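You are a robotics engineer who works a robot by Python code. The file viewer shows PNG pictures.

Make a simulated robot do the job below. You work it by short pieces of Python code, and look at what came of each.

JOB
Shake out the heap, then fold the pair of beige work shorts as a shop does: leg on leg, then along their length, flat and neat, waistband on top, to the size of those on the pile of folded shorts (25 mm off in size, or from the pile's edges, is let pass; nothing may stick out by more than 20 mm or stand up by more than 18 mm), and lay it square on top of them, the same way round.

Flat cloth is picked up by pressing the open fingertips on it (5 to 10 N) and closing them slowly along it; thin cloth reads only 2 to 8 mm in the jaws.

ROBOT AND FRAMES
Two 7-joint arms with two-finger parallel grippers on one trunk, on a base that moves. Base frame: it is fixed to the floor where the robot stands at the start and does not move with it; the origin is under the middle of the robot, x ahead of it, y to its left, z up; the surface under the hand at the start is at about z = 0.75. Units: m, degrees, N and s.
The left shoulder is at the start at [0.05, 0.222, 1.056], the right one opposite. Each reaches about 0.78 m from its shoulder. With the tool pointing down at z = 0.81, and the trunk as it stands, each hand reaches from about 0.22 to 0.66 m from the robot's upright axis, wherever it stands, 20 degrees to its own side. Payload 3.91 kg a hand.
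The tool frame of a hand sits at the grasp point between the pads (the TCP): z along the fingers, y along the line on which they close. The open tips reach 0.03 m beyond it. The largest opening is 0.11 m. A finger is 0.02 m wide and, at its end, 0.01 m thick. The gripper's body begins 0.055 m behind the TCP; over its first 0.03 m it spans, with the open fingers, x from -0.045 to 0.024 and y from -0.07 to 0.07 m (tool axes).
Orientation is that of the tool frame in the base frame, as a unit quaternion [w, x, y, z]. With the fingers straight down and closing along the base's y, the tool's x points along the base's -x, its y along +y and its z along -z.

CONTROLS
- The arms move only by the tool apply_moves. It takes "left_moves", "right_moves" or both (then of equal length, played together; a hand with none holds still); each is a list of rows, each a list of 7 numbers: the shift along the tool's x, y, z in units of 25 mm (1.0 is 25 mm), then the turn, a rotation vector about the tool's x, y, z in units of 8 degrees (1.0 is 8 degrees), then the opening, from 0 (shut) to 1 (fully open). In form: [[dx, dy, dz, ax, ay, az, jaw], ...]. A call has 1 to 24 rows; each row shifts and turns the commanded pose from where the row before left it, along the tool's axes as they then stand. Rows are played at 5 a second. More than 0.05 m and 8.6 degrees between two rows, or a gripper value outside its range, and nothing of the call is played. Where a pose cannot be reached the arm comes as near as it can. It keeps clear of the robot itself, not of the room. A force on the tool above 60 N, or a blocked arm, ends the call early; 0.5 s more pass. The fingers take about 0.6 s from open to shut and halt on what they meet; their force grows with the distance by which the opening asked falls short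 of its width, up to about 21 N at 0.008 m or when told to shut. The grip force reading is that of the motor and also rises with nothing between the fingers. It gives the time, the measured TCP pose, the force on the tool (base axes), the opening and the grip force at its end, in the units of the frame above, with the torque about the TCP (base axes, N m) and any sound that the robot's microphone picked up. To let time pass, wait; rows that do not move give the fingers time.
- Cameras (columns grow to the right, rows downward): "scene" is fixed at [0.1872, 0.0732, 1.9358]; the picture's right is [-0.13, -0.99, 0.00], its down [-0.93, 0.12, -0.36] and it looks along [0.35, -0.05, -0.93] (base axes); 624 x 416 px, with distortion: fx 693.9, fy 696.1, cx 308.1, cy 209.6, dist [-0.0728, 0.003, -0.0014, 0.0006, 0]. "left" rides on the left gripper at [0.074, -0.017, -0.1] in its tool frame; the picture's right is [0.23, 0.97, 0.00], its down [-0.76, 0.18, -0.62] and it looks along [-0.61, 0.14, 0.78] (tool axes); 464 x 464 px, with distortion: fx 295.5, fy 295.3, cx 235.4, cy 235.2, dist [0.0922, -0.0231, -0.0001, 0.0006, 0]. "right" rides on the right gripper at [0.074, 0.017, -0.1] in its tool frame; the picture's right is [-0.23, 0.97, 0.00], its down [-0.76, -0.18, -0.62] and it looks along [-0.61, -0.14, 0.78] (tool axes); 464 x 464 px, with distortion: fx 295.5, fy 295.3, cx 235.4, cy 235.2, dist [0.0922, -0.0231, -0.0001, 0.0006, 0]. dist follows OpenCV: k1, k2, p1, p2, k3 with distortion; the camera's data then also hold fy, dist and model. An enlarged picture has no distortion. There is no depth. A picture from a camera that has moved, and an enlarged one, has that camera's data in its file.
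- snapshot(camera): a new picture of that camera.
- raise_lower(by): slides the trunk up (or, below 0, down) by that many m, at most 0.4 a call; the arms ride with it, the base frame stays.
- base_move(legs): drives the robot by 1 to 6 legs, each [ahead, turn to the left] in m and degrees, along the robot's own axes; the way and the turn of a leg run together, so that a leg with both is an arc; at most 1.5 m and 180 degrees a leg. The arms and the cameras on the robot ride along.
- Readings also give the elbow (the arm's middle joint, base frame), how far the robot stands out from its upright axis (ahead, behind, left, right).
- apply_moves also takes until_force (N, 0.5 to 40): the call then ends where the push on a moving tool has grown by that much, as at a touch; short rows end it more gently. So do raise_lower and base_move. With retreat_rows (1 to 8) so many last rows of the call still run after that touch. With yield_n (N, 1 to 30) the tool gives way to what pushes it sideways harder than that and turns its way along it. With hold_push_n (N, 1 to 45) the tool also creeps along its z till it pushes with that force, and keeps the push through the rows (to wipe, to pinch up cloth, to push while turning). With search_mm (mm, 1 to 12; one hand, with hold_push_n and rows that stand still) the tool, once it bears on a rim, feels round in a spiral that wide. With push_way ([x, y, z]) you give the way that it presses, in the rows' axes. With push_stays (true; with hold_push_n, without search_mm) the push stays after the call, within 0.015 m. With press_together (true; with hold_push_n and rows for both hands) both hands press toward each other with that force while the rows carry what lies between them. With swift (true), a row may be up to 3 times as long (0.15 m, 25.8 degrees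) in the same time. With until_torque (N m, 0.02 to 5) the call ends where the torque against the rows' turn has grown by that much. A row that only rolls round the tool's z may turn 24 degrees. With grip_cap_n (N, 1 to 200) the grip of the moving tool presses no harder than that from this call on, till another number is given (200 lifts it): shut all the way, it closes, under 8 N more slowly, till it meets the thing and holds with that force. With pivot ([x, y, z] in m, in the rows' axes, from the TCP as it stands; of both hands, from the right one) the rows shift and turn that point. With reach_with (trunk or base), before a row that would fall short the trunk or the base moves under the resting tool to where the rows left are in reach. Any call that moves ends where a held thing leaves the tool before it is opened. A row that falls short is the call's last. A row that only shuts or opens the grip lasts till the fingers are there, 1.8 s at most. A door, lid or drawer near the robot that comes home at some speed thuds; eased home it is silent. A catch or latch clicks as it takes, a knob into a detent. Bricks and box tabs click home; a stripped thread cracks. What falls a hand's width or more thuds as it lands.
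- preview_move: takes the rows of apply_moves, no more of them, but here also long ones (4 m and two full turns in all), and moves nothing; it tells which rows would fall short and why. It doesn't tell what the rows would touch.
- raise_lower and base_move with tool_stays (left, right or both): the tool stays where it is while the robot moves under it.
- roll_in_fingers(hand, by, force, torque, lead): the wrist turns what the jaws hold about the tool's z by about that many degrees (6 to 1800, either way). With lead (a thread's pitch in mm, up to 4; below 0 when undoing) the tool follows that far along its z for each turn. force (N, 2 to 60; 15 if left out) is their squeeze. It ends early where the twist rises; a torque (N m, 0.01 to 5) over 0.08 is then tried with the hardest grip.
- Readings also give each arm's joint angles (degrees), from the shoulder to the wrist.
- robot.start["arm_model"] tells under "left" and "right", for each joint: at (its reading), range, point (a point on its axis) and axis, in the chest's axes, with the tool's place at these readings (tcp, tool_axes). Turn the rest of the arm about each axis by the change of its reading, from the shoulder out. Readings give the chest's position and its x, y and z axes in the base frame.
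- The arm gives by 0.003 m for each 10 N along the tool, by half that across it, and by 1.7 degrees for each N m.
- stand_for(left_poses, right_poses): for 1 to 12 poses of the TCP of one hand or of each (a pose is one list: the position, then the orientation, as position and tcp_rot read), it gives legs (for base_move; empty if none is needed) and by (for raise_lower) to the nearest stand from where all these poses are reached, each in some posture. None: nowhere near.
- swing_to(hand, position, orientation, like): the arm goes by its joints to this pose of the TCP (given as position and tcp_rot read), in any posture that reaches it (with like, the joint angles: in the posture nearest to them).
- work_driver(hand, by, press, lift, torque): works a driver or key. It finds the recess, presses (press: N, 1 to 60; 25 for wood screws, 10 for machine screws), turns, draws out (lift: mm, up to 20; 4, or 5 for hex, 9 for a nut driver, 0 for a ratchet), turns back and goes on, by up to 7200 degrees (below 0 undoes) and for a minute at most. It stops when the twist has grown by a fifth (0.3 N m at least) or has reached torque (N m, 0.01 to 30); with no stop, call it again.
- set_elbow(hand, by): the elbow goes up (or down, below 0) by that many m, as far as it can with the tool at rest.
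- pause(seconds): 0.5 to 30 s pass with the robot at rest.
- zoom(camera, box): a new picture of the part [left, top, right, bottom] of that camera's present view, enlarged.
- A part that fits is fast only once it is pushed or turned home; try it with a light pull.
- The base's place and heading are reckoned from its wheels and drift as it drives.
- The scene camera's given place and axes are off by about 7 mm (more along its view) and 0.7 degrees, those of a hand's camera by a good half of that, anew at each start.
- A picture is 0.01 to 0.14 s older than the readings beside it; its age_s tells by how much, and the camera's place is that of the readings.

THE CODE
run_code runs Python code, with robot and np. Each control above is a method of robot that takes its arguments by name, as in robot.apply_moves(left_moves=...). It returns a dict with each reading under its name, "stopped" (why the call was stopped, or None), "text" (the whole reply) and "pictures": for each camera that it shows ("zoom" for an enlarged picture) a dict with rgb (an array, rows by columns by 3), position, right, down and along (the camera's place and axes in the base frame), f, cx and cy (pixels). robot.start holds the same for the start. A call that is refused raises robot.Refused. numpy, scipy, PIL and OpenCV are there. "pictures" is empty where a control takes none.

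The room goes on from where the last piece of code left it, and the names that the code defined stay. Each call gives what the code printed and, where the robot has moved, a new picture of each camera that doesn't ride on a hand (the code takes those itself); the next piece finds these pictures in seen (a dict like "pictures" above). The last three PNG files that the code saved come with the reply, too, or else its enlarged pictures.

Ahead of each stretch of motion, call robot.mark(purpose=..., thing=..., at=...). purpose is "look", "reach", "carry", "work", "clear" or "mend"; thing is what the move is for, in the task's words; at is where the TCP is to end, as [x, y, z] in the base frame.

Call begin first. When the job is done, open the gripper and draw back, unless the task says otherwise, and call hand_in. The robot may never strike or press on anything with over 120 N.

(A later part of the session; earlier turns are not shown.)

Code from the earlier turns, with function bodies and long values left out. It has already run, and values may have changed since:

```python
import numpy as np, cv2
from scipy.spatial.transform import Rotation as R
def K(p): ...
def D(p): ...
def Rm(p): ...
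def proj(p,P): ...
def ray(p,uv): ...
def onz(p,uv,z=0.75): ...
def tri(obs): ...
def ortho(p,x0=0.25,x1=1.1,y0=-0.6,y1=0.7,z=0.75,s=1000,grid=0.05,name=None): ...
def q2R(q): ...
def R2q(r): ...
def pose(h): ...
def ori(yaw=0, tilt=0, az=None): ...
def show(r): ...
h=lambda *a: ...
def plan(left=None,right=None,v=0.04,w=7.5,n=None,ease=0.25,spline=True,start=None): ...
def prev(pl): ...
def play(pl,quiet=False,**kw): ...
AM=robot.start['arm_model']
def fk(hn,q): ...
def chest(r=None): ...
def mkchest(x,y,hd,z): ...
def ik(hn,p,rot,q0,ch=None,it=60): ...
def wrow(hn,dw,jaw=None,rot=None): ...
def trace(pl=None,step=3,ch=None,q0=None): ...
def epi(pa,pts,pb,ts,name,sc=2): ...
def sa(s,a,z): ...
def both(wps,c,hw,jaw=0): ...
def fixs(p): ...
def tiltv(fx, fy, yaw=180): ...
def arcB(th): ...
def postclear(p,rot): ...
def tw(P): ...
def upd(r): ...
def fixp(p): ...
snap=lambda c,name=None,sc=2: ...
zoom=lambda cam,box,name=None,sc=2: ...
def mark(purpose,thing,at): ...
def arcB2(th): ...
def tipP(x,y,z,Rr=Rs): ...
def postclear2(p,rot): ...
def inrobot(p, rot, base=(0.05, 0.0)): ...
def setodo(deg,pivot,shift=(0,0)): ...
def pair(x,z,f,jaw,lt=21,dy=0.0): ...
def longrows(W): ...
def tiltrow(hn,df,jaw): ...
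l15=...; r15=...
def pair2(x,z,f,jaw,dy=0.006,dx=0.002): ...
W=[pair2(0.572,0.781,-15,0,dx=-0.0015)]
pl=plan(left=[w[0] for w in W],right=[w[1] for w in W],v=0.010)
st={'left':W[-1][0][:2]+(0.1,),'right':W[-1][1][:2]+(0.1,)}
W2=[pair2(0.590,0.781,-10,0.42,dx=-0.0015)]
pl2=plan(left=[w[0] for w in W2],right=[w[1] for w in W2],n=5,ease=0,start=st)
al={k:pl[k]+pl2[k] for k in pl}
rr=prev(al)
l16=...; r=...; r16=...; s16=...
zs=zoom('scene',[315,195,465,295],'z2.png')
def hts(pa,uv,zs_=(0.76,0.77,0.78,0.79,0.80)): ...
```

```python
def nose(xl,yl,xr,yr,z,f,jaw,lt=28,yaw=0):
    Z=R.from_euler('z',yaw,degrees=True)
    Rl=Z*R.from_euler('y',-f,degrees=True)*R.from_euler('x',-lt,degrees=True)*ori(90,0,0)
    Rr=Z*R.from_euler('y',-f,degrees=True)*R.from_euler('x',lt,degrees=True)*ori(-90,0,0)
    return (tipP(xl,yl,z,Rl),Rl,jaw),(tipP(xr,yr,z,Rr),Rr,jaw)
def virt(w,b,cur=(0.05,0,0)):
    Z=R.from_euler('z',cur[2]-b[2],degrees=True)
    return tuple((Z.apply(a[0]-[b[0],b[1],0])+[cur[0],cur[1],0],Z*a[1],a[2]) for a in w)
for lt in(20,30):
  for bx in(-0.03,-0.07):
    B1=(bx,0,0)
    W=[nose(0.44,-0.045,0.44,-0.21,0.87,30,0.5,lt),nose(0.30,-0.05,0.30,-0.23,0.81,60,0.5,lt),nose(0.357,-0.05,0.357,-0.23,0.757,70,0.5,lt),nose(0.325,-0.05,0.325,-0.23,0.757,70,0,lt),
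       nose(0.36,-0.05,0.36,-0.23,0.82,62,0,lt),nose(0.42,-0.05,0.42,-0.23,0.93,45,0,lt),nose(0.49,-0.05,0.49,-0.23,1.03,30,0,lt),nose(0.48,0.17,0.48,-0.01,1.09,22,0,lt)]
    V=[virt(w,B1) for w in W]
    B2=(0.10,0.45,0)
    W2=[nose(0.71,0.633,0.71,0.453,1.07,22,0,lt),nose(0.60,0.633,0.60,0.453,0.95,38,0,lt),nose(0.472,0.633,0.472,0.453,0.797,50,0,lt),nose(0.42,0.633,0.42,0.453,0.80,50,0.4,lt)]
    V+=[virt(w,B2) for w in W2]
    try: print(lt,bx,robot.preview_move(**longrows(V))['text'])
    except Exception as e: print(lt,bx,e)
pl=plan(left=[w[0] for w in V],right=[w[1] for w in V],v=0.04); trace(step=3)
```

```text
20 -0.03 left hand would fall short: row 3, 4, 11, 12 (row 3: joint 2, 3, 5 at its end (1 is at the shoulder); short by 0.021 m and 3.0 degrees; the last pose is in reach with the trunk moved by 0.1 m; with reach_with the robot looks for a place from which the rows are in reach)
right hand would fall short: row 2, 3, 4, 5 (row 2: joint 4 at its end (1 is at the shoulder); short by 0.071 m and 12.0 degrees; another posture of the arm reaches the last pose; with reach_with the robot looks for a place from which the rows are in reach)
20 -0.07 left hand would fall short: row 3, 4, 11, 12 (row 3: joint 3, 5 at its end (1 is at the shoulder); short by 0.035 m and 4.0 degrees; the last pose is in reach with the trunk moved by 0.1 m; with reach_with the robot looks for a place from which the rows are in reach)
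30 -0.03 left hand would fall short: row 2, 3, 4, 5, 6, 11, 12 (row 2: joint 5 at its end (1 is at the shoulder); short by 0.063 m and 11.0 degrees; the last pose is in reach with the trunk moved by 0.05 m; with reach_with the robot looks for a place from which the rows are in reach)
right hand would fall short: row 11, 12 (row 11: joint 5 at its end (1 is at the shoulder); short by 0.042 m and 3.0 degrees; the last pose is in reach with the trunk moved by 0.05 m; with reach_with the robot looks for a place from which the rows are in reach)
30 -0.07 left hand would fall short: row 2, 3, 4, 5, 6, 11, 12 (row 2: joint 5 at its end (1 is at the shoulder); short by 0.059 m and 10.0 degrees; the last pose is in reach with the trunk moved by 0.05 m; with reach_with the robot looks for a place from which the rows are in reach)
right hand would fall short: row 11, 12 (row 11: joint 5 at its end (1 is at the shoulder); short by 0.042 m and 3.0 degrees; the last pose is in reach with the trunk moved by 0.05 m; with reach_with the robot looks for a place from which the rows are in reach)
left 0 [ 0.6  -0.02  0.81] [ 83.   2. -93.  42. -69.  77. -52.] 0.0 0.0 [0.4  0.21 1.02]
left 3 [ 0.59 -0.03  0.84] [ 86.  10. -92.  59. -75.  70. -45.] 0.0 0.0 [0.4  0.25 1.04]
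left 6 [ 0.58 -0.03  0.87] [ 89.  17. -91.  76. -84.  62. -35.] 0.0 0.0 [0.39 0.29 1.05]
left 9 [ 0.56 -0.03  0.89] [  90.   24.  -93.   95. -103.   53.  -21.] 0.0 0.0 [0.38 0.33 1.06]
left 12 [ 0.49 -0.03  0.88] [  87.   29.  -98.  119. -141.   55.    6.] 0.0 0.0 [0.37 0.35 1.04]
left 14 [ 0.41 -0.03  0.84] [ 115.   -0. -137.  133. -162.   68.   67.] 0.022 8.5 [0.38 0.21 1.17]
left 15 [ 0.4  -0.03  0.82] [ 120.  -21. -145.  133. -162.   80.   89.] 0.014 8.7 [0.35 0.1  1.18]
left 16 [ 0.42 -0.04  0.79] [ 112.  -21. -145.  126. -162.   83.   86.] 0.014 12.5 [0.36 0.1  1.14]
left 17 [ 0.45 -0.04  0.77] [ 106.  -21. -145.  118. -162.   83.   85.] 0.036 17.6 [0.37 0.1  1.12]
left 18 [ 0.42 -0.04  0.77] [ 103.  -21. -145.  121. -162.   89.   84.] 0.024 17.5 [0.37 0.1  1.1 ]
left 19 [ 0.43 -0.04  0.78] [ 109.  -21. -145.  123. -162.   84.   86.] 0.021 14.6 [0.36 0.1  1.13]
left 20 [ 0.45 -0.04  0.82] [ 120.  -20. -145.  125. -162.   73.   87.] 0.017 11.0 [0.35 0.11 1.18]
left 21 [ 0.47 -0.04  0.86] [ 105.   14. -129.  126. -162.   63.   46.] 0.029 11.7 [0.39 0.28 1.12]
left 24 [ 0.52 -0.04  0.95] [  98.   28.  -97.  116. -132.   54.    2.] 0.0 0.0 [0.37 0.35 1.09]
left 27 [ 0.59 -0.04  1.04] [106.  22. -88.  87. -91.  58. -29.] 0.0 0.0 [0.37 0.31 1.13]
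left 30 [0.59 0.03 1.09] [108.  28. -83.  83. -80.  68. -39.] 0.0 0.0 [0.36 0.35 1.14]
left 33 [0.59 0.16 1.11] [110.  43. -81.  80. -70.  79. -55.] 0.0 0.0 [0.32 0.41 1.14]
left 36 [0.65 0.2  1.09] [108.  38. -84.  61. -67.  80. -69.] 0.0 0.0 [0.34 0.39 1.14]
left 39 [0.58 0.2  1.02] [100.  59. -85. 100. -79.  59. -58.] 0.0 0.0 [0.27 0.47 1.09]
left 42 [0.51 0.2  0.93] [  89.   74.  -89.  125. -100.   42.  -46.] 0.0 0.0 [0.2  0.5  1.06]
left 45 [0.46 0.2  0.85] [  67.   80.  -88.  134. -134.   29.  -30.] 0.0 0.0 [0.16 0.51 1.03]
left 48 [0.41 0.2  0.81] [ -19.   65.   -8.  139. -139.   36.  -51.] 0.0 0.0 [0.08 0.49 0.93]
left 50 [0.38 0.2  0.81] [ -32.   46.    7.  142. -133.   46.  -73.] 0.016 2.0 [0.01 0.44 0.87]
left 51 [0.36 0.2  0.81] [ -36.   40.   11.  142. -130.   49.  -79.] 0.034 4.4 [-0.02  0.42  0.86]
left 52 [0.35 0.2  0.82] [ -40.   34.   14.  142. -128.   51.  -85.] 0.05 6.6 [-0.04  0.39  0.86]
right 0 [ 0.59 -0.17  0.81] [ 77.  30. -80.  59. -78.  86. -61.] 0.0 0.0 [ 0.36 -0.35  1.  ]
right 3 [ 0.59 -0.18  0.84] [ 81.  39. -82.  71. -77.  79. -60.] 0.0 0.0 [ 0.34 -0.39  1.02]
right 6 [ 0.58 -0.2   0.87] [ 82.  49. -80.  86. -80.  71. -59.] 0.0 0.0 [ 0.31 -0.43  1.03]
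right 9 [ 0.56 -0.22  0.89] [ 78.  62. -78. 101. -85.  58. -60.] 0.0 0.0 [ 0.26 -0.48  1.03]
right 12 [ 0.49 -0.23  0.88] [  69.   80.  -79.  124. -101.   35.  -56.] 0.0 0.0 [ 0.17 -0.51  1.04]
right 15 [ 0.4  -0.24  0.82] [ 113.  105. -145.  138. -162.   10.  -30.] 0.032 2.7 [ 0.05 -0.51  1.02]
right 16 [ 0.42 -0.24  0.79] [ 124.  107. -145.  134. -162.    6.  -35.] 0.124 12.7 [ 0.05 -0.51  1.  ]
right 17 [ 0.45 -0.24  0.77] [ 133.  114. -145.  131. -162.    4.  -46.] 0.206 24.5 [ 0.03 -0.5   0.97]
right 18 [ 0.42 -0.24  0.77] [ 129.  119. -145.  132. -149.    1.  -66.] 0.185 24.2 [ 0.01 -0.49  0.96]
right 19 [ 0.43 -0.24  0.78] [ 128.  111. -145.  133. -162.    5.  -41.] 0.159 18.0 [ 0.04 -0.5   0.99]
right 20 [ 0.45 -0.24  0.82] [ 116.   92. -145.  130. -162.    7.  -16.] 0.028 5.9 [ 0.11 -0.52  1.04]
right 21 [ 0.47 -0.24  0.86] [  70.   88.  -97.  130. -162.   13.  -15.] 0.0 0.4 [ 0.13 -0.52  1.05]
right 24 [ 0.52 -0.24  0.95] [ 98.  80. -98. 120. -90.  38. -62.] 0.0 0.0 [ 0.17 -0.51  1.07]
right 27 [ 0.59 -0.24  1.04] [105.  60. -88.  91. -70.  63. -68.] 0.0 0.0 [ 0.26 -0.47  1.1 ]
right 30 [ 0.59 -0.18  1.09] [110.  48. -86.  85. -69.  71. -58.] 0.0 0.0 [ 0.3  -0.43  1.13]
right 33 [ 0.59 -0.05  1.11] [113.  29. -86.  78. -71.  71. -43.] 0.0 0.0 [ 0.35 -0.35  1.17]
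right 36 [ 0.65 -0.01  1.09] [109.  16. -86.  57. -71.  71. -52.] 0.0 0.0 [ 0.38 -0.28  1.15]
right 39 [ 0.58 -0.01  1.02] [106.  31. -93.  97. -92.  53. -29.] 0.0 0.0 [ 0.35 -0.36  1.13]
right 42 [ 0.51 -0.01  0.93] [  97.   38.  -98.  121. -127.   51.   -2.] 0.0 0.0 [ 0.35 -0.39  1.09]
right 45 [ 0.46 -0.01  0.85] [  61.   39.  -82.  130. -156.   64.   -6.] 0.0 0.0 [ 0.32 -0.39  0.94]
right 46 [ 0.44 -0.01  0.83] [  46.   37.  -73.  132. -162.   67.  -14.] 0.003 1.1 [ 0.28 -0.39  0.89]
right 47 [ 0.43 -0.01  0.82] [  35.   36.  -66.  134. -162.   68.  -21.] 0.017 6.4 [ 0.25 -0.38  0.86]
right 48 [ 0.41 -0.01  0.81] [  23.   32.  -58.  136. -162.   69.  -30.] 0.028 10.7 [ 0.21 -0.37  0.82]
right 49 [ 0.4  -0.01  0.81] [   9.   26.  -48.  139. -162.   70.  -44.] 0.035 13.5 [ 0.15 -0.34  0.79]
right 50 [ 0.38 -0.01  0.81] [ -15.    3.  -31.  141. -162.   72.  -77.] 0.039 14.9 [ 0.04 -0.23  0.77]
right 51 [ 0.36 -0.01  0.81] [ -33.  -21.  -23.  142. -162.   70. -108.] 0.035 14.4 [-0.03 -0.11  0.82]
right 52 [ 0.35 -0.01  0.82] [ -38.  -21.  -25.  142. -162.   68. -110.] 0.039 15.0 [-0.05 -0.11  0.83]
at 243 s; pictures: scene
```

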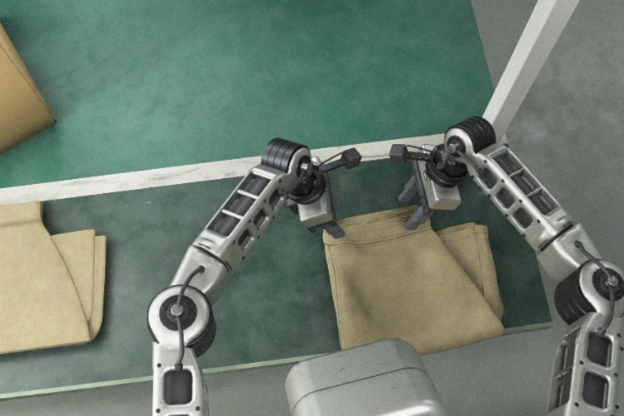

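```python
print(AM['left']['range'],AM['right']['range'])
def virt(w,b,cur=(0.05,0,0)):
    Z=R.from_euler('z',cur[2]-b[2],degrees=True); dz=b[3] if len(b)>3 else 0
    return tuple((Z.apply(a[0]-[b[0],b[1],dz])+[cur[0],cur[1],0],Z*a[1],a[2]) for a in w)
def short(t):
    import re
    return ' | '.join(l[:5]+l[l.find('row'):l.find(';')][:70] for l in t.split('\n')) if 'fall short' in t else 'OK'
for fm in(60,68):
 for lt in(0,12,24):
  for bx,dz in((-0.05,0),(-0.05,0.1),(-0.13,0),(-0.13,0.1),(0.0,0.15)):
    B1=(bx,0,0,dz)
    W=[nose(0.44,-0.045,0.44,-0.21,0.87,25,0.5,(lt+21)/2),nose(0.305,-0.05,0.305,-0.23,0.80,fm-8,0.5,lt),nose(0.357,-0.05,0.357,-0.23,0.757,fm,0.5,lt),nose(0.325,-0.05,0.325,-0.23,0.757,fm,0,lt),
       nose(0.37,-0.05,0.37,-0.23,0.84,fm-12,0,lt),nose(0.45,-0.05,0.45,-0.23,1.03,30,0,lt)]
    V=[virt(w,B1) for w in W]
    try: print(fm,lt,bx,dz,short(robot.preview_move(**longrows(V))['text']))
    except Exception as e: print(lt,bx,e)
```

```text
[[-66.0, 170.0], [-23.0, 147.0], [-147.0, 147.0], [2.0, 144.0], [-164.0, 164.0], [-115.0, 115.0], [-172.0, 172.0]] [[-66.0, 170.0], [-23.0, 147.0], [-147.0, 147.0], [2.0, 144.0], [-164.0, 164.0], [-115.0, 115.0], [-172.0, 172.0]]
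60 0 -0.05 0 rightrow 2, 3, 4, 5 (row 2: joint 4 at its end (1 is at the shoulder)
60 0 -0.05 0.1 rightrow 2, 3, 4, 5 (row 2: joint 5 at its end (1 is at the shoulder)
60 0 -0.13 0 rightrow 2, 3, 4, 5 (row 2: joint 5 at its end (1 is at the shoulder)
60 0 -0.13 0.1 rightrow 2, 3, 4, 5 (row 2: joint 5 at its end (1 is at the shoulder)
60 0 0.0 0.15 left row 2, 4 (row 2: the arm would meet the robot's body | rightrow 2, 3, 4, 5, 6 (row 2: joint 5 at its end (1 is at the shoulder)
60 12 -0.05 0 rightrow 2, 3 (row 2: joint 4 at its end (1 is at the shoulder)
60 12 -0.05 0.1 left row 3, 4 (row 3: joint 3, 5 at its end (1 is at the shoulder)
60 12 -0.13 0 OK
60 12 -0.13 0.1 left row 3, 4 (row 3: joint 3, 5 at its end (1 is at the shoulder)
60 12 0.0 0.15 left row 3, 4, 5 (row 3: joint 3, 5 at its end (1 is at the shoulder)
60 24 -0.05 0 left row 3, 4 (row 3: joint 2, 3, 5 at its end (1 is at the shoulder)
60 24 -0.05 0.1 left row 2, 3, 4, 5 (row 2: joint 5 at its end (1 is at the shoulder)
60 24 -0.13 0 left row 2, 3, 4, 5 (row 2: joint 5 at its end (1 is at the shoulder)
60 24 -0.13 0.1 left row 2, 3, 4, 5 (row 2: joint 5 at its end (1 is at the shoulder)
60 24 0.0 0.15 left row 2, 3, 4, 5, 6 (row 2: joint 5 at its end (1 is at the shoulder)
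68 0 -0.05 0 rightrow 2, 3, 4, 5 (row 2: joint 4 at its end (1 is at the shoulder)
68 0 -0.05 0.1 rightrow 2, 3, 4, 5, 6 (row 2: joint 5 at its end (1 is at the shoulder)
68 0 -0.13 0 rightrow 2, 3, 4, 5 (row 2: joint 5 at its end (1 is at the shoulder)
68 0 -0.13 0.1 rightrow 2, 3, 4, 5 (row 2: joint 5 at its end (1 is at the shoulder)
68 0 0.0 0.15 left row 2, 3, 4 (row 2: the arm would meet the robot's body | rightrow 2, 3, 4, 5, 6 (row 2: joint 5 at its end (1 is at the shoulder)
68 12 -0.05 0 rightrow 2, 3 (row 2: joint 4 at its end (1 is at the shoulder)
68 12 -0.05 0.1 left row 3, 4, 5 (row 3: joint 3, 5 at its end (1 is at the shoulder)
68 12 -0.13 0 OK
68 12 -0.13 0.1 left row 3, 4, 5 (row 3: joint 3, 5 at its end (1 is at the shoulder)
68 12 0.0 0.15 left row 2, 3, 4, 5 (row 2: joint 3, 5 at its end (1 is at the shoulder)
68 24 -0.05 0 left row 3, 4, 5, 6 (row 3: joint 2, 3, 5 at its end (1 is at the shoulder)
68 24 -0.05 0.1 left row 2, 3, 4, 5, 6 (row 2: joint 5 at its end (1 is at the shoulder)
68 24 -0.13 0 left row 2, 3, 4, 5 (row 2: joint 5 at its end (1 is at the shoulder)
68 24 -0.13 0.1 left row 2, 3, 4, 5, 6 (row 2: joint 5 at its end (1 is at the shoulder)
68 24 0.0 0.15 left row 2, 3, 4, 5, 6 (row 2: joint 5 at its end (1 is at the shoulder)
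at 243 s; pictures: scene
```

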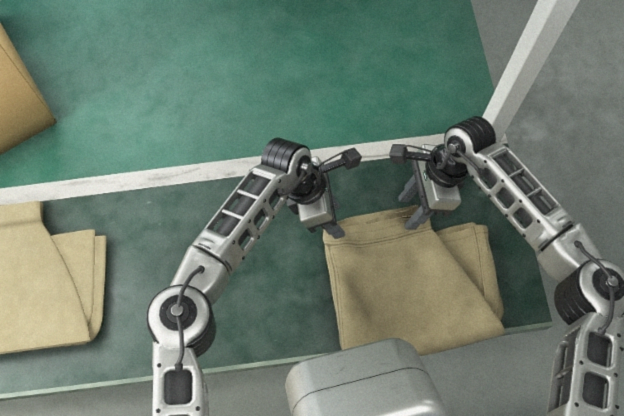

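```python
fm=66
for lt in(10,18,26):
  for bx,dz in((-0.05,-0.08),(-0.05,-0.15),(-0.10,-0.08),(-0.10,-0.15),(-0.14,-0.08),(-0.14,-0.15),(-0.14,0)):
    B1=(bx,0,0,dz)
    W=[nose(0.40,-0.045,0.40,-0.21,0.86,30,0.5,(lt+21)/2),nose(0.305,-0.05,0.305,-0.23,0.80,fm-8,0.5,lt),nose(0.357,-0.05,0.357,-0.23,0.757,fm,0.5,lt),nose(0.325,-0.05,0.325,-0.23,0.757,fm,0,lt),
       nose(0.37,-0.05,0.37,-0.23,0.84,fm-12,0,lt),nose(0.45,-0.05,0.45,-0.23,1.03,30,0,lt)]
    V=[virt(w,B1) for w in W]
    try: print(fm,lt,bx,dz,short(robot.preview_move(**longrows(V))['text']))
    except Exception as e: print(lt,bx,e)
print()
for lt in(10,18,26):
  for B2 in((0.10,0.45,0,0),(0.05,0.45,0,0),(0.05,0.45,0,-0.08),(0.05,0.40,5,0),(0.02,0.45,0,0),(0.05,0.52,0,0)):
    W2=[nose(0.55,0.633,0.55,0.453,1.07,22,0,lt),nose(0.71,0.633,0.71,0.453,1.06,30,0,lt),nose(0.60,0.633,0.60,0.453,0.95,38,0,lt),nose(0.472,0.633,0.472,0.453,0.797,48,0,lt),nose(0.42,0.633,0.42,0.453,0.80,48,0.4,lt)]
    V=[virt(w,B2) for w in W2]
    try: print(lt,B2,short(robot.preview_move(**longrows(V))['text']))
    except Exception as e: print(lt,bx,e)
```

```text
66 10 -0.05 -0.08 rightrow 2, 3, 4, 5 (row 2: joint 4 at its end (1 is at the shoulder)
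66 10 -0.05 -0.15 rightrow 2, 3, 4, 5 (row 2: joint 4 at its end (1 is at the shoulder)
66 10 -0.1 -0.08 rightrow 2, 3 (row 2: joint 4 at its end (1 is at the shoulder)
66 10 -0.1 -0.15 rightrow 2, 3, 4, 5 (row 2: joint 4 at its end (1 is at the shoulder)
66 10 -0.14 -0.08 OK
66 10 -0.14 -0.15 OK
66 10 -0.14 0 OK
66 18 -0.05 -0.08 rightrow 2, 3, 4, 5 (row 2: joint 4 at its end (1 is at the shoulder)
66 18 -0.05 -0.15 rightrow 2, 3, 4, 5 (row 2: joint 4 at its end (1 is at the shoulder)
66 18 -0.1 -0.08 rightrow 2 (row 2: joint 4 at its end (1 is at the shoulder)
66 18 -0.1 -0.15 rightrow 2, 3, 4 (row 2: joint 4 at its end (1 is at the shoulder)
66 18 -0.14 -0.08 OK
66 18 -0.14 -0.15 OK
66 18 -0.14 0 left row 3, 4 (row 3: joint 3, 5 at its end (1 is at the shoulder)
66 26 -0.05 -0.08 left row 3, 4 (row 3: joint 5 at its end (1 is at the shoulder) | rightrow 2, 3, 4 (row 2: joint 4 at its end (1 is at the shoulder)
66 26 -0.05 -0.15 rightrow 2, 3, 4, 5 (row 2: joint 4 at its end (1 is at the shoulder)
66 26 -0.1 -0.08 left row 3, 4, 5 (row 3: joint 5 at its end (1 is at the shoulder)
66 26 -0.1 -0.15 left row 3 (row 3: joint 5 at its end (1 is at the shoulder) | rightrow 2 (row 2: joint 4 at its end (1 is at the shoulder)
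66 26 -0.14 -0.08 left row 3, 4, 5 (row 3: joint 5 at its end (1 is at the shoulder)
66 26 -0.14 -0.15 left row 3, 4 (row 3: joint 5 at its end (1 is at the shoulder)
66 26 -0.14 0 left row 2, 3, 4, 5 (row 2: joint 5 at its end (1 is at the shoulder)

10 (0.1, 0.45, 0, 0) left row 4, 5 (row 4: joint 4 at its end (1 is at the shoulder)
10 (0.05, 0.45, 0, 0) left row 5 (row 5: joint 4, 5 at its end (1 is at the shoulder)
10 (0.05, 0.45, 0, -0.08) left row 4, 5 (row 4: joint 4 at its end (1 is at the shoulder) | rightrow 2 (row 2: the arm is stretched
10 (0.05, 0.4, 5, 0) left row 5 (row 5: joint 4, 5 at its end (1 is at the shoulder)
10 (0.02, 0.45, 0, 0) rightrow 2 (row 2: the arm is stretched
10 (0.05, 0.52, 0, 0) left row 5 (row 5: joint 5 at its end (1 is at the shoulder)
18 (0.1, 0.45, 0, 0) left row 4, 5 (row 4: joint 4 at its end (1 is at the shoulder)
18 (0.05, 0.45, 0, 0) left row 5 (row 5: joint 4, 5 at its end (1 is at the shoulder)
18 (0.05, 0.45, 0, -0.08) left row 5 (row 5: joint 4 at its end (1 is at the shoulder) | rightrow 2 (row 2: the arm is stretched
18 (0.05, 0.4, 5, 0) OK
18 (0.02, 0.45, 0, 0) OK
18 (0.05, 0.52, 0, 0) left row 5 (row 5: joint 5 at its end (1 is at the shoulder) | rightrow 4, 5 (row 4: joint 5 at its end (1 is at the shoulder)
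26 (0.1, 0.45, 0, 0) left row 5 (row 5: joint 4, 5 at its end (1 is at the shoulder) | rightrow 4, 5 (row 4: joint 5 at its end (1 is at the shoulder)
26 (0.05, 0.45, 0, 0) rightrow 4, 5 (row 4: joint 5 at its end (1 is at the shoulder)
26 (0.05, 0.45, 0, -0.08) left row 5 (row 5: joint 4 at its end (1 is at the shoulder)
26 (0.05, 0.4, 5, 0) rightrow 5 (row 5: joint 5 at its end (1 is at the shoulder)
26 (0.02, 0.45, 0, 0) rightrow 5 (row 5: joint 5 at its end (1 is at the shoulder)
26 (0.05, 0.52, 0, 0) left row 5 (row 5: joint 4, 5 at its end (1 is at the shoulder) | rightrow 5 (row 5: joint 5 at its end (1 is at the shoulder)
at 243 s; pictures: scene
```

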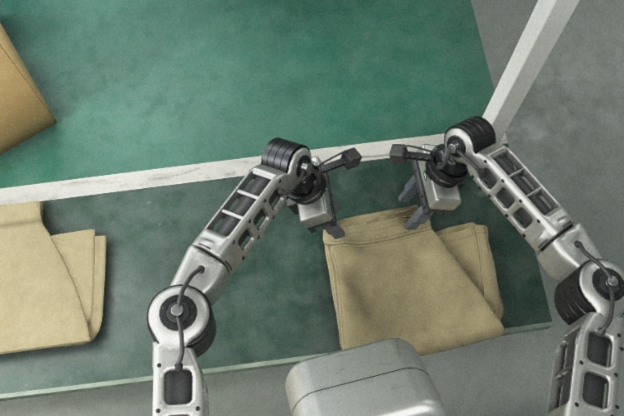

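```python
print('band r15',np.round(onz(r15,[h(25,150),h(110,400),h(215,630)],0.0),2).tolist())
print('band l15',np.round(onz(l15,[h(900,230),h(800,440),h(712,640)],0.0),2).tolist())
cands=[k for k,v in list(globals().items()) if isinstance(v,dict) and 'rgb' in v and 'position' in v]
for k in cands:
    v=globals()[k]; print(k,np.round(v['position'],2),np.round(v['along'],2),round(float(v['f'])))
st0=robot.start['pictures']
print({k:(np.round(v['position'],2).tolist(),np.round(v['along'],2).tolist()) for k,v in st0.items()})
```

```text
band r15 [[-1.14, 0.39, 0.0], [-1.23, -0.23, -0.0], [-1.16, -1.01, 0.0]]
band l15 [[-1.2, -0.42, 0.0], [-1.15, 0.15, 0.0], [-1.1, 0.83, 0.0]]
v [0.24 0.12 1.1 ] [ 0.61  0.14 -0.78] 296
z1 [0.19 0.07 1.94] [ 0.35 -0.05 -0.94] 2132
z2 [0.19 0.07 1.94] [ 0.35 -0.05 -0.94] 1678
z3 [0.19 0.07 1.94] [ 0.35 -0.05 -0.94] 2138
z4 [0.19 0.07 1.94] [ 0.35 -0.05 -0.93] 2832
za [0.19 0.07 1.94] [ 0.35 -0.05 -0.93] 2728
zb [0.19 0.07 1.94] [ 0.35 -0.05 -0.93] 2046
zc [0.24 0.12 1.1 ] [ 0.61  0.14 -0.78] 968
s0 [0.19 0.07 1.94] [ 0.35 -0.05 -0.93] 694
s1 [0.19 0.07 1.94] [ 0.35 -0.05 -0.93] 694
l1 [0.3  0.12 1.1 ] [ 0.61  0.14 -0.78] 296
zl [ 0.59 -0.06  0.97] [-0.53  0.29 -0.8 ] 987
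l2 [0.55 0.16 0.98] [ 0.62 -0.07 -0.78] 296
l3 [0.59 0.09 1.38] [-0.1  -0.11 -0.99] 296
s2 [0.19 0.07 1.94] [ 0.35 -0.05 -0.93] 694
r2 [ 0.36 -0.15  1.15] [ 0.6  -0.14 -0.78] 296
zl2 [0.45 0.05 1.4 ] [ 0.82  0.1  -0.57] 640
zl3 [0.45 0.05 1.4 ] [ 0.82  0.1  -0.57] 1751
zs3 [0.19 0.07 1.94] [ 0.35 -0.05 -0.94] 4054
r3 [ 0.47 -0.06  1.17] [ 0.45  0.65 -0.61] 296
zs [0.19 0.07 1.94] [ 0.35 -0.05 -0.94] 2868
zr [ 0.38 -0.17  1.  ] [ 0.02 -0.27 -0.96] 985
zp [ 0.49 -0.13  1.31] [ 0.01  0.32 -0.95] 1010
l4 [0.41 0.17 1.03] [ 0.17  0.6  -0.78] 296
r4 [ 0.47 -0.11  1.03] [-0.18 -0.57 -0.8 ] 296
pl_old [0.45 0.05 1.4 ] [ 0.82  0.11 -0.57] 296
s4 [0.19 0.07 1.94] [ 0.35 -0.05 -0.93] 694
zpile [0.46 0.12 1.4 ] [ 0.56  0.61 -0.56] 928
flat0 [0.19 0.07 1.94] [ 0.35 -0.05 -0.94] 694
r5 [0.48 0.13 0.95] [-0.61  0.14 -0.78] 296
r6 [ 0.61 -0.28  0.92] [-0.14 -0.3  -0.94] 296
s5 [0.19 0.07 1.94] [ 0.35 -0.05 -0.94] 694
rh0 [ 0.82 -0.16  0.98] [-0.18 -0.53 -0.83] 296
l5 [0.82 0.3  0.97] [-0.3  -0.14 -0.94] 296
zs2 [0.19 0.07 1.94] [ 0.35 -0.05 -0.94] 1915
l6 [ 0.64 -0.07  0.97] [-0.14  0.43 -0.89] 296
s6 [0.19 0.07 1.94] [ 0.35 -0.05 -0.94] 694
ps [0.19 0.07 1.94] [ 0.35 -0.05 -0.94] 694
l7 [ 0.64 -0.07  0.97] [-0.14  0.43 -0.89] 296
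r7 [ 0.41 -0.27  1.  ] [-0.41 -0.21 -0.89] 296
l8 [ 0.64 -0.08  0.9 ] [-0.13  0.42 -0.9 ] 296
l9 [ 0.65 -0.1   0.94] [-0.15  0.44 -0.89] 296
l10 [ 0.68 -0.04  0.95] [-0.15  0.43 -0.89] 296
l11 [ 0.85 -0.23  0.91] [-0.42 -0.29 -0.86] 296
r11 [ 0.62 -0.27  0.92] [-0.15 -0.3  -0.94] 296
l12 [ 0.6  -0.18  1.  ] [-0.16  0.11 -0.98] 296
r12 [ 0.32 -0.32  1.  ] [-0.13 -0.23 -0.96] 296
s13 [0.19 0.07 1.94] [ 0.35 -0.05 -0.94] 694
l13 [ 0.38 -0.05  1.  ] [ 0.01  0.23 -0.97] 296
r13 [ 0.38 -0.17  1.  ] [ 0.02 -0.27 -0.96] 296
s [0.19 0.07 1.94] [ 0.35 -0.05 -0.94] 694
l14 [ 0.39 -0.06  0.9 ] [ 0.07  0.28 -0.96] 296
r14 [ 0.4  -0.14  0.91] [ 0.05 -0.28 -0.96] 296
l15 [ 0.59 -0.06  0.97] [-0.53  0.29 -0.8 ] 296
r15 [ 0.59 -0.14  0.97] [-0.53 -0.29 -0.8 ] 296
s15 [0.19 0.07 1.94] [ 0.35 -0.05 -0.94] 1234
l16 [ 0.63 -0.06  0.92] [-0.31  0.28 -0.91] 296
r16 [ 0.63 -0.14  0.92] [-0.31 -0.29 -0.91] 296
s16 [0.19 0.07 1.94] [ 0.35 -0.05 -0.94] 1234
{'scene': ([0.19, 0.07, 1.94], [0.35, -0.05, -0.93]), 'right': ([0.29, -0.15, 1.15], [0.61, -0.14, -0.78]), 'left': ([0.24, 0.12, 1.1], [0.61, 0.14, -0.78])}
at 243 s; pictures: none, as the robot has not moved
```

```python
LT=16
W=[pair2(0.592,0.80,-6,0.42,dx=-0.0015),nose(0.575,-0.04,0.575,-0.18,0.85,12,0.45,20),nose(0.485,-0.05,0.485,-0.23,0.88,55,0.5,LT)]
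pl=plan(left=[w[0] for w in W],right=[w[1] for w in W],v=0.03)
rr=prev(pl)
if 'every row' in rr['text']:
    mark('reach','folded edge of the shorts',nose(0.357,-0.05,0.357,-0.23,0.757,66,0.5,LT)[0][0])
    r=play(pl)
    l17=snap('left','l17.png'); r17=snap('right','r17.png')
    r=upd(robot.base_move(legs=[[-0.19,0]])); show(r)
    r=upd(robot.raise_lower(by=-0.08)); show(r)
    l18=snap('left','l18.png'); r18=snap('right','r18.png'); s18=zoom('scene',[280,170,560,400]); ortho(s18,0.28,0.70,-0.42,0.10,0.765,1900,name='o.png')
```

```text
11 rows: every row is in reach
t 245.6 stopped None base [0.05, 0.0005, -0.0] chest z 1.0587
  left [ 0.4607 -0.0424  0.8965] z [ 0.79 -0.27 -0.55] y [-0.57  0.   -0.82] F [4.0, -1.4, -0.3] w 0.0548 gf 0.0 q [104.1, 10.6, -113.6, 125.2, -148.5, 78.7, 33.2] el [0.389, 0.259, 1.123]
  right [ 0.4614 -0.2379  0.8959] z [ 0.79  0.28 -0.55] y [ 0.57 -0.    0.82] F [0.4, -0.9, -1.0] w 0.0551 gf 0.1 q [62.5, 85.9, -77.6, 141.7, -150.8, 42.7, -17.3] el [0.138, -0.517, 1.044]
["left joints allow a turn about the tool's z of: [130.0, -170.0]", "right joints allow a turn about the tool's z of: [190.0, -150.0]"]
t 247.3 stopped None base [-0.1446, -0.0023, -0.1] chest z 1.0587
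  left [ 0.2701 -0.0426  0.8963] z [ 0.79 -0.27 -0.55] y [-0.57  0.   -0.82] F [3.2, -2.0, 1.0] w 0.0548 gf 0.0 q [104.1, 10.6, -113.7, 125.2, -148.4, 78.6, 33.1] el [0.198, 0.259, 1.123]
  right [ 0.2703 -0.2384  0.8958] z [ 0.79  0.28 -0.55] y [ 0.57 -0.    0.82] F [-0.1, -0.1, 0.0] w 0.0551 gf 0.2 q [62.6, 85.9, -77.6, 141.7, -150.8, 42.7, -17.3] el [-0.053, -0.518, 1.044]
t 248.9 stopped None base [-0.1441, -0.0041, -0.2] chest z 0.9808
  left [ 0.2697 -0.0425  0.817 ] z [ 0.79 -0.27 -0.55] y [-0.57  0.   -0.82] F [4.2, -4.5, 1.8] w 0.0548 gf 0.2 q [103.8, 10.7, -113.7, 125.1, -148.8, 78.7, 33.1] el [0.198, 0.259, 1.043]
  right [ 0.2698 -0.2385  0.8162] z [ 0.79  0.28 -0.55] y [ 0.57 -0.    0.82] F [-0.2, -0.3, 0.2] w 0.0551 gf 0.1 q [58.0, 85.7, -73.4, 141.6, -151.2, 42.7, -17.4] el [-0.054, -0.518, 0.964]
at 249 s; pictures: scene, l18.png, r18.png, o.png
```

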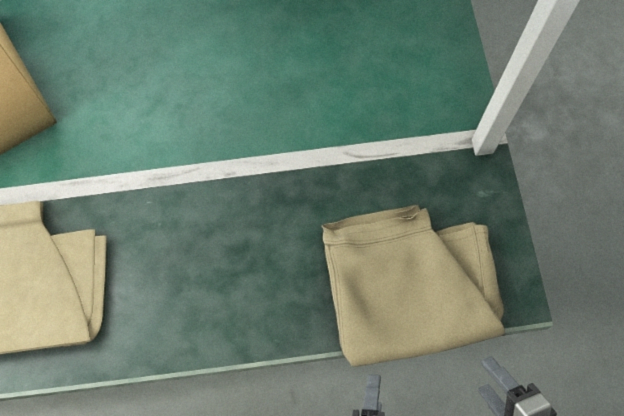

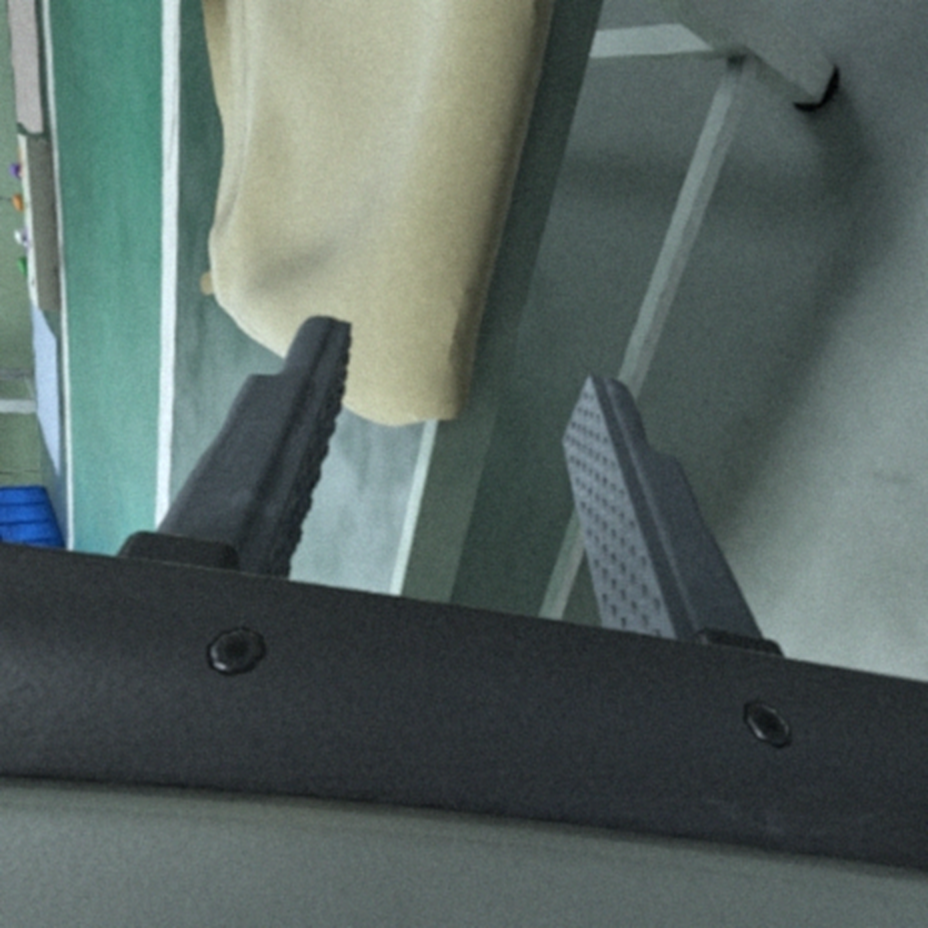

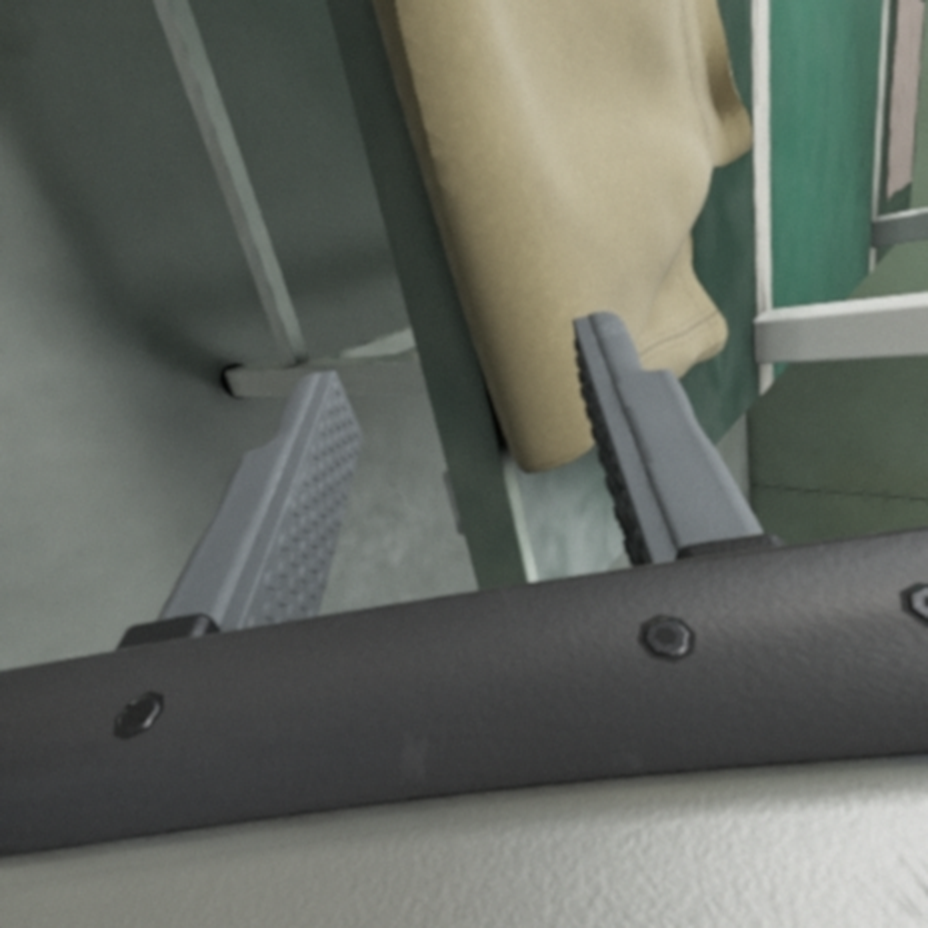

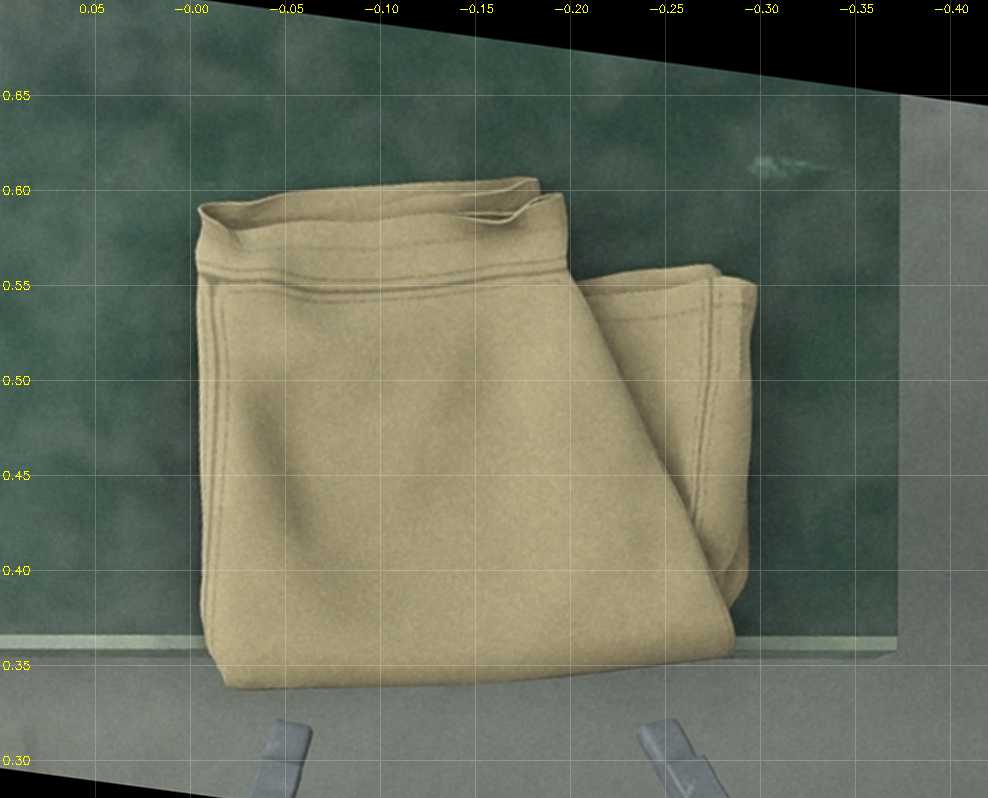

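```python
print(np.round(l18['position'],3),np.round(r18['position'],3))
print('edge L',np.round(onz(l18,[h(439,425),h(402,590)],0.75),4).tolist(),'inner',np.round(onz(l18,[h(427,425),h(392,590)],0.75),4).tolist())
print('edge R',np.round(onz(r18,[h(503,470),h(527,578)],0.75),4).tolist(),'inner',np.round(onz(r18,[h(516,470),h(538,578)],0.75),4).tolist())
print('stripe L',np.round(onz(l18,[h(180,10),h(169,500)],0.75),4).tolist(),'R',np.round(onz(r18,[h(752,10),h(755,300)],0.75),4).tolist())
def onx(p,uv,x):
    d=ray(p,uv); t=(x-p['position'][0])/d[:,0]; return p['position']+t[:,None]*d
def ony(p,uv,y):
    d=ray(p,uv); t=(y-p['position'][1])/d[:,1]; return p['position']+t[:,None]*d
print('face bottom L',np.round(onx(l18,[h(490,440),h(450,598)],0.36),3).tolist(),np.round(onx(r18,[h(440,440),h(330,10)],0.36),3).tolist())
print('nose low silhouette L',np.round(onx(l18,[h(553,0),h(520,170),h(478,330),h(462,412)],0.343),3).tolist())
print('nose low silhouette R',np.round(onx(r18,[h(374,0),h(430,205),h(470,340),h(497,415)],0.352),3).tolist())
print('left outline',np.round(ony(l18,[h(455,418),h(395,426),h(345,405),h(283,357),h(225,310),h(210,250)],-0.012),3).tolist())
print('right end outline',np.round(ony(r18,[h(512,455),h(530,472),h(565,465),h(590,452)],-0.283),3).tolist())
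zl=zoom('left',[80,80,280,280],'z1.png'); zr=zoom('right',[200,40,400,260],'z2.png')
```

```text
[ 0.183 -0.087  0.897] [ 0.184 -0.196  0.898]
edge L [[0.3615, -0.0105, 0.75], [0.3629, 0.072, 0.75]] inner [[0.3693, -0.0074, 0.75], [0.3702, 0.0769, 0.75]]
edge R [[0.3558, -0.2878, 0.75], [0.3557, -0.3408, 0.75]] inner [[0.3641, -0.2917, 0.75], [0.3632, -0.3456, 0.75]]
stripe L [[0.7228, -0.1691, 0.75], [0.7323, 0.2148, 0.75]] R [[0.6997, -0.1126, 0.75], [0.6945, -0.2975, 0.75]]
face bottom L [[0.36, -0.003, 0.721], [0.36, 0.082, 0.721]] [[0.36, -0.278, 0.714], [0.36, -0.121, 0.715]]
nose low silhouette L [[0.343, -0.147, 0.756], [0.343, -0.105, 0.754], [0.343, -0.054, 0.757], [0.343, -0.023, 0.756]]
nose low silhouette R [[0.352, -0.129, 0.743], [0.352, -0.186, 0.747], [0.352, -0.233, 0.751], [0.352, -0.262, 0.756]]
left outline [[0.365, -0.012, 0.739], [0.359, -0.012, 0.773], [0.382, -0.012, 0.782], [0.445, -0.012, 0.781], [0.534, -0.012, 0.778], [0.777, -0.012, 0.71]]
right end outline [[0.361, -0.283, 0.752], [0.347, -0.283, 0.77], [0.355, -0.283, 0.781], [0.368, -0.283, 0.784]]
at 249 s; pictures: z1.png, z2.png
```

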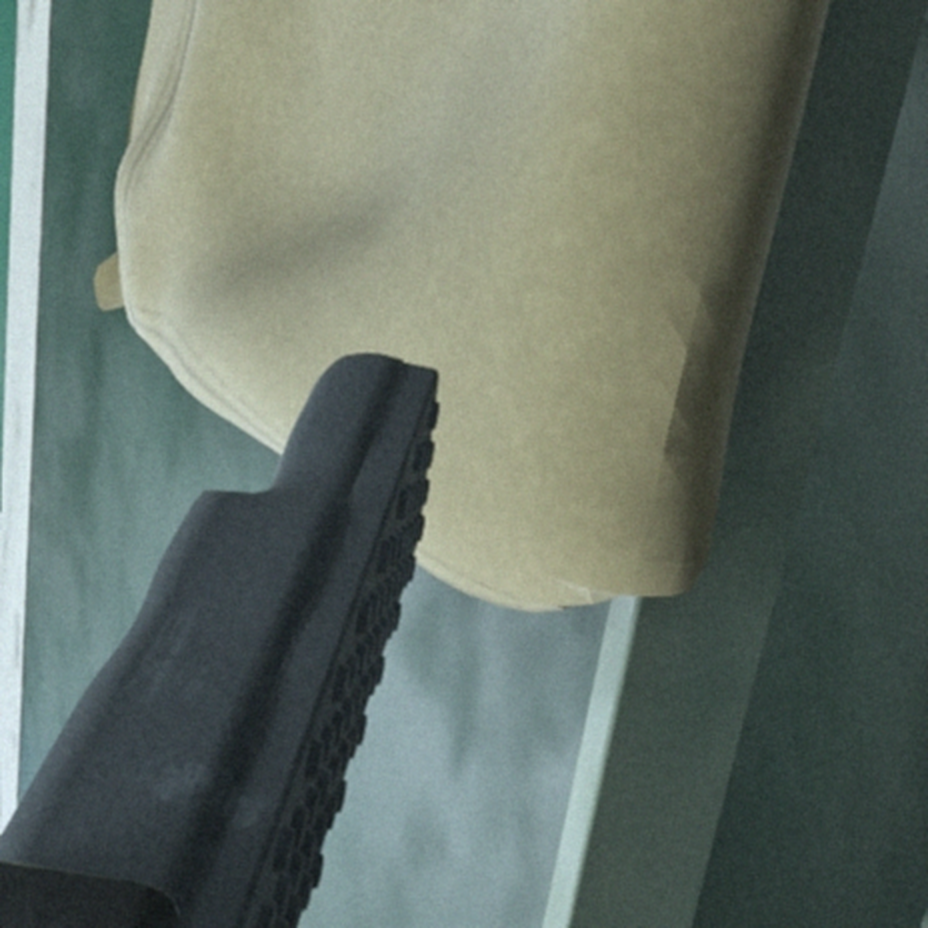

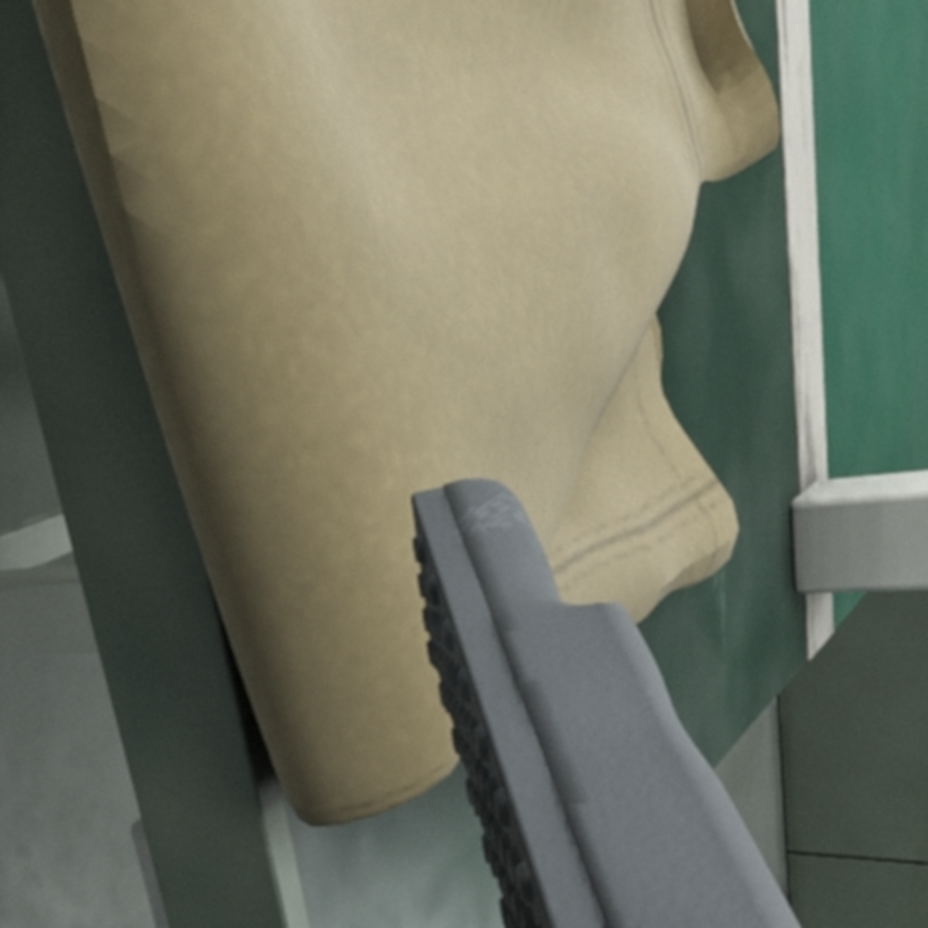

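```python
YA,YB=-0.055,-0.225
W=[nose(0.318,YA,0.318,YB,0.772,62,0.55,LT),nose(0.3595,YA,0.3595,YB,0.7625,65,0.55,LT)]
pl=plan(left=[w[0] for w in W],right=[w[1] for w in W],v=0.014)
rr=prev(pl); trace(step=2)
if 'every row' in rr['text']:
    r=play(pl)
    l19=snap('left','l19.png'); r19=snap('right','r19.png'); s19=zoom('scene',[320,290,540,416],'z1.png')
```

```text
7 rows: every row is in reach
left 0 [ 0.27 -0.04  0.82] [ 113.    6. -121.  125. -146.   73.   42.] 0.0 0.0 [0.19 0.24 1.09]
left 2 [ 0.28 -0.05  0.8 ] [ 114.   -0. -128.  122. -151.   72.   51.] 0.0 0.0 [0.18 0.21 1.09]
left 4 [ 0.3  -0.05  0.78] [ 114.   -4. -134.  118. -157.   72.   56.] 0.0 0.0 [0.19 0.19 1.09]
left 6 [ 0.32 -0.05  0.78] [ 112.   -4. -136.  113. -160.   70.   56.] 0.0 0.0 [0.19 0.19 1.08]
left 7 [ 0.33 -0.05  0.77] [ 111.   -4. -137.  112. -160.   69.   56.] 0.0 0.0 [0.19 0.19 1.08]
right 0 [ 0.27 -0.24  0.82] [  49.   85.  -64.  142. -151.   43.  -18.] 0.0 0.0 [-0.05 -0.52  0.96]
right 2 [ 0.28 -0.23  0.8 ] [  -5.   54.   -4.  139. -148.   55.  -52.] 0.0 0.0 [-0.09 -0.46  0.8 ]
right 4 [ 0.3  -0.23  0.78] [  -5.   22.    6.  135. -148.   64.  -85.] 0.0 0.0 [-0.1  -0.34  0.71]
right 6 [ 0.32 -0.23  0.78] [  -2.   17.    6.  129. -148.   62.  -91.] 0.0 0.0 [-0.08 -0.31  0.7 ]
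right 7 [ 0.33 -0.23  0.77] [  -0.   17.    5.  127. -148.   61.  -92.] 0.0 0.0 [-0.07 -0.31  0.7 ]
t 251.1 stopped None base [-0.1441, -0.004, -0.2] chest z 0.9794
  left [ 0.3335 -0.0469  0.7743] z [ 0.87 -0.27 -0.4 ] y [-0.42 -0.   -0.91] F [0.3, -1.4, 1.0] w 0.0608 gf 0.1 q [103.2, 3.6, -128.6, 111.9, -164.0, 72.5, 43.7] el [0.202, 0.225, 1.035]
  right [ 0.3336 -0.2327  0.7739] z [ 0.87  0.28 -0.41] y [ 0.43 -0.    0.9 ] F [0.4, -1.3, -1.0] w 0.061 gf 0.0 q [10.0, 60.2, -26.5, 127.1, -161.6, 40.6, -38.4] el [-0.047, -0.476, 0.829]
["left joints allow a turn about the tool's z of: [240.0, -130.0]", "right joints allow a turn about the tool's z of: [170.0, -140.0]"]
at 251 s; pictures: scene, l19.png, r19.png, z1.png
```

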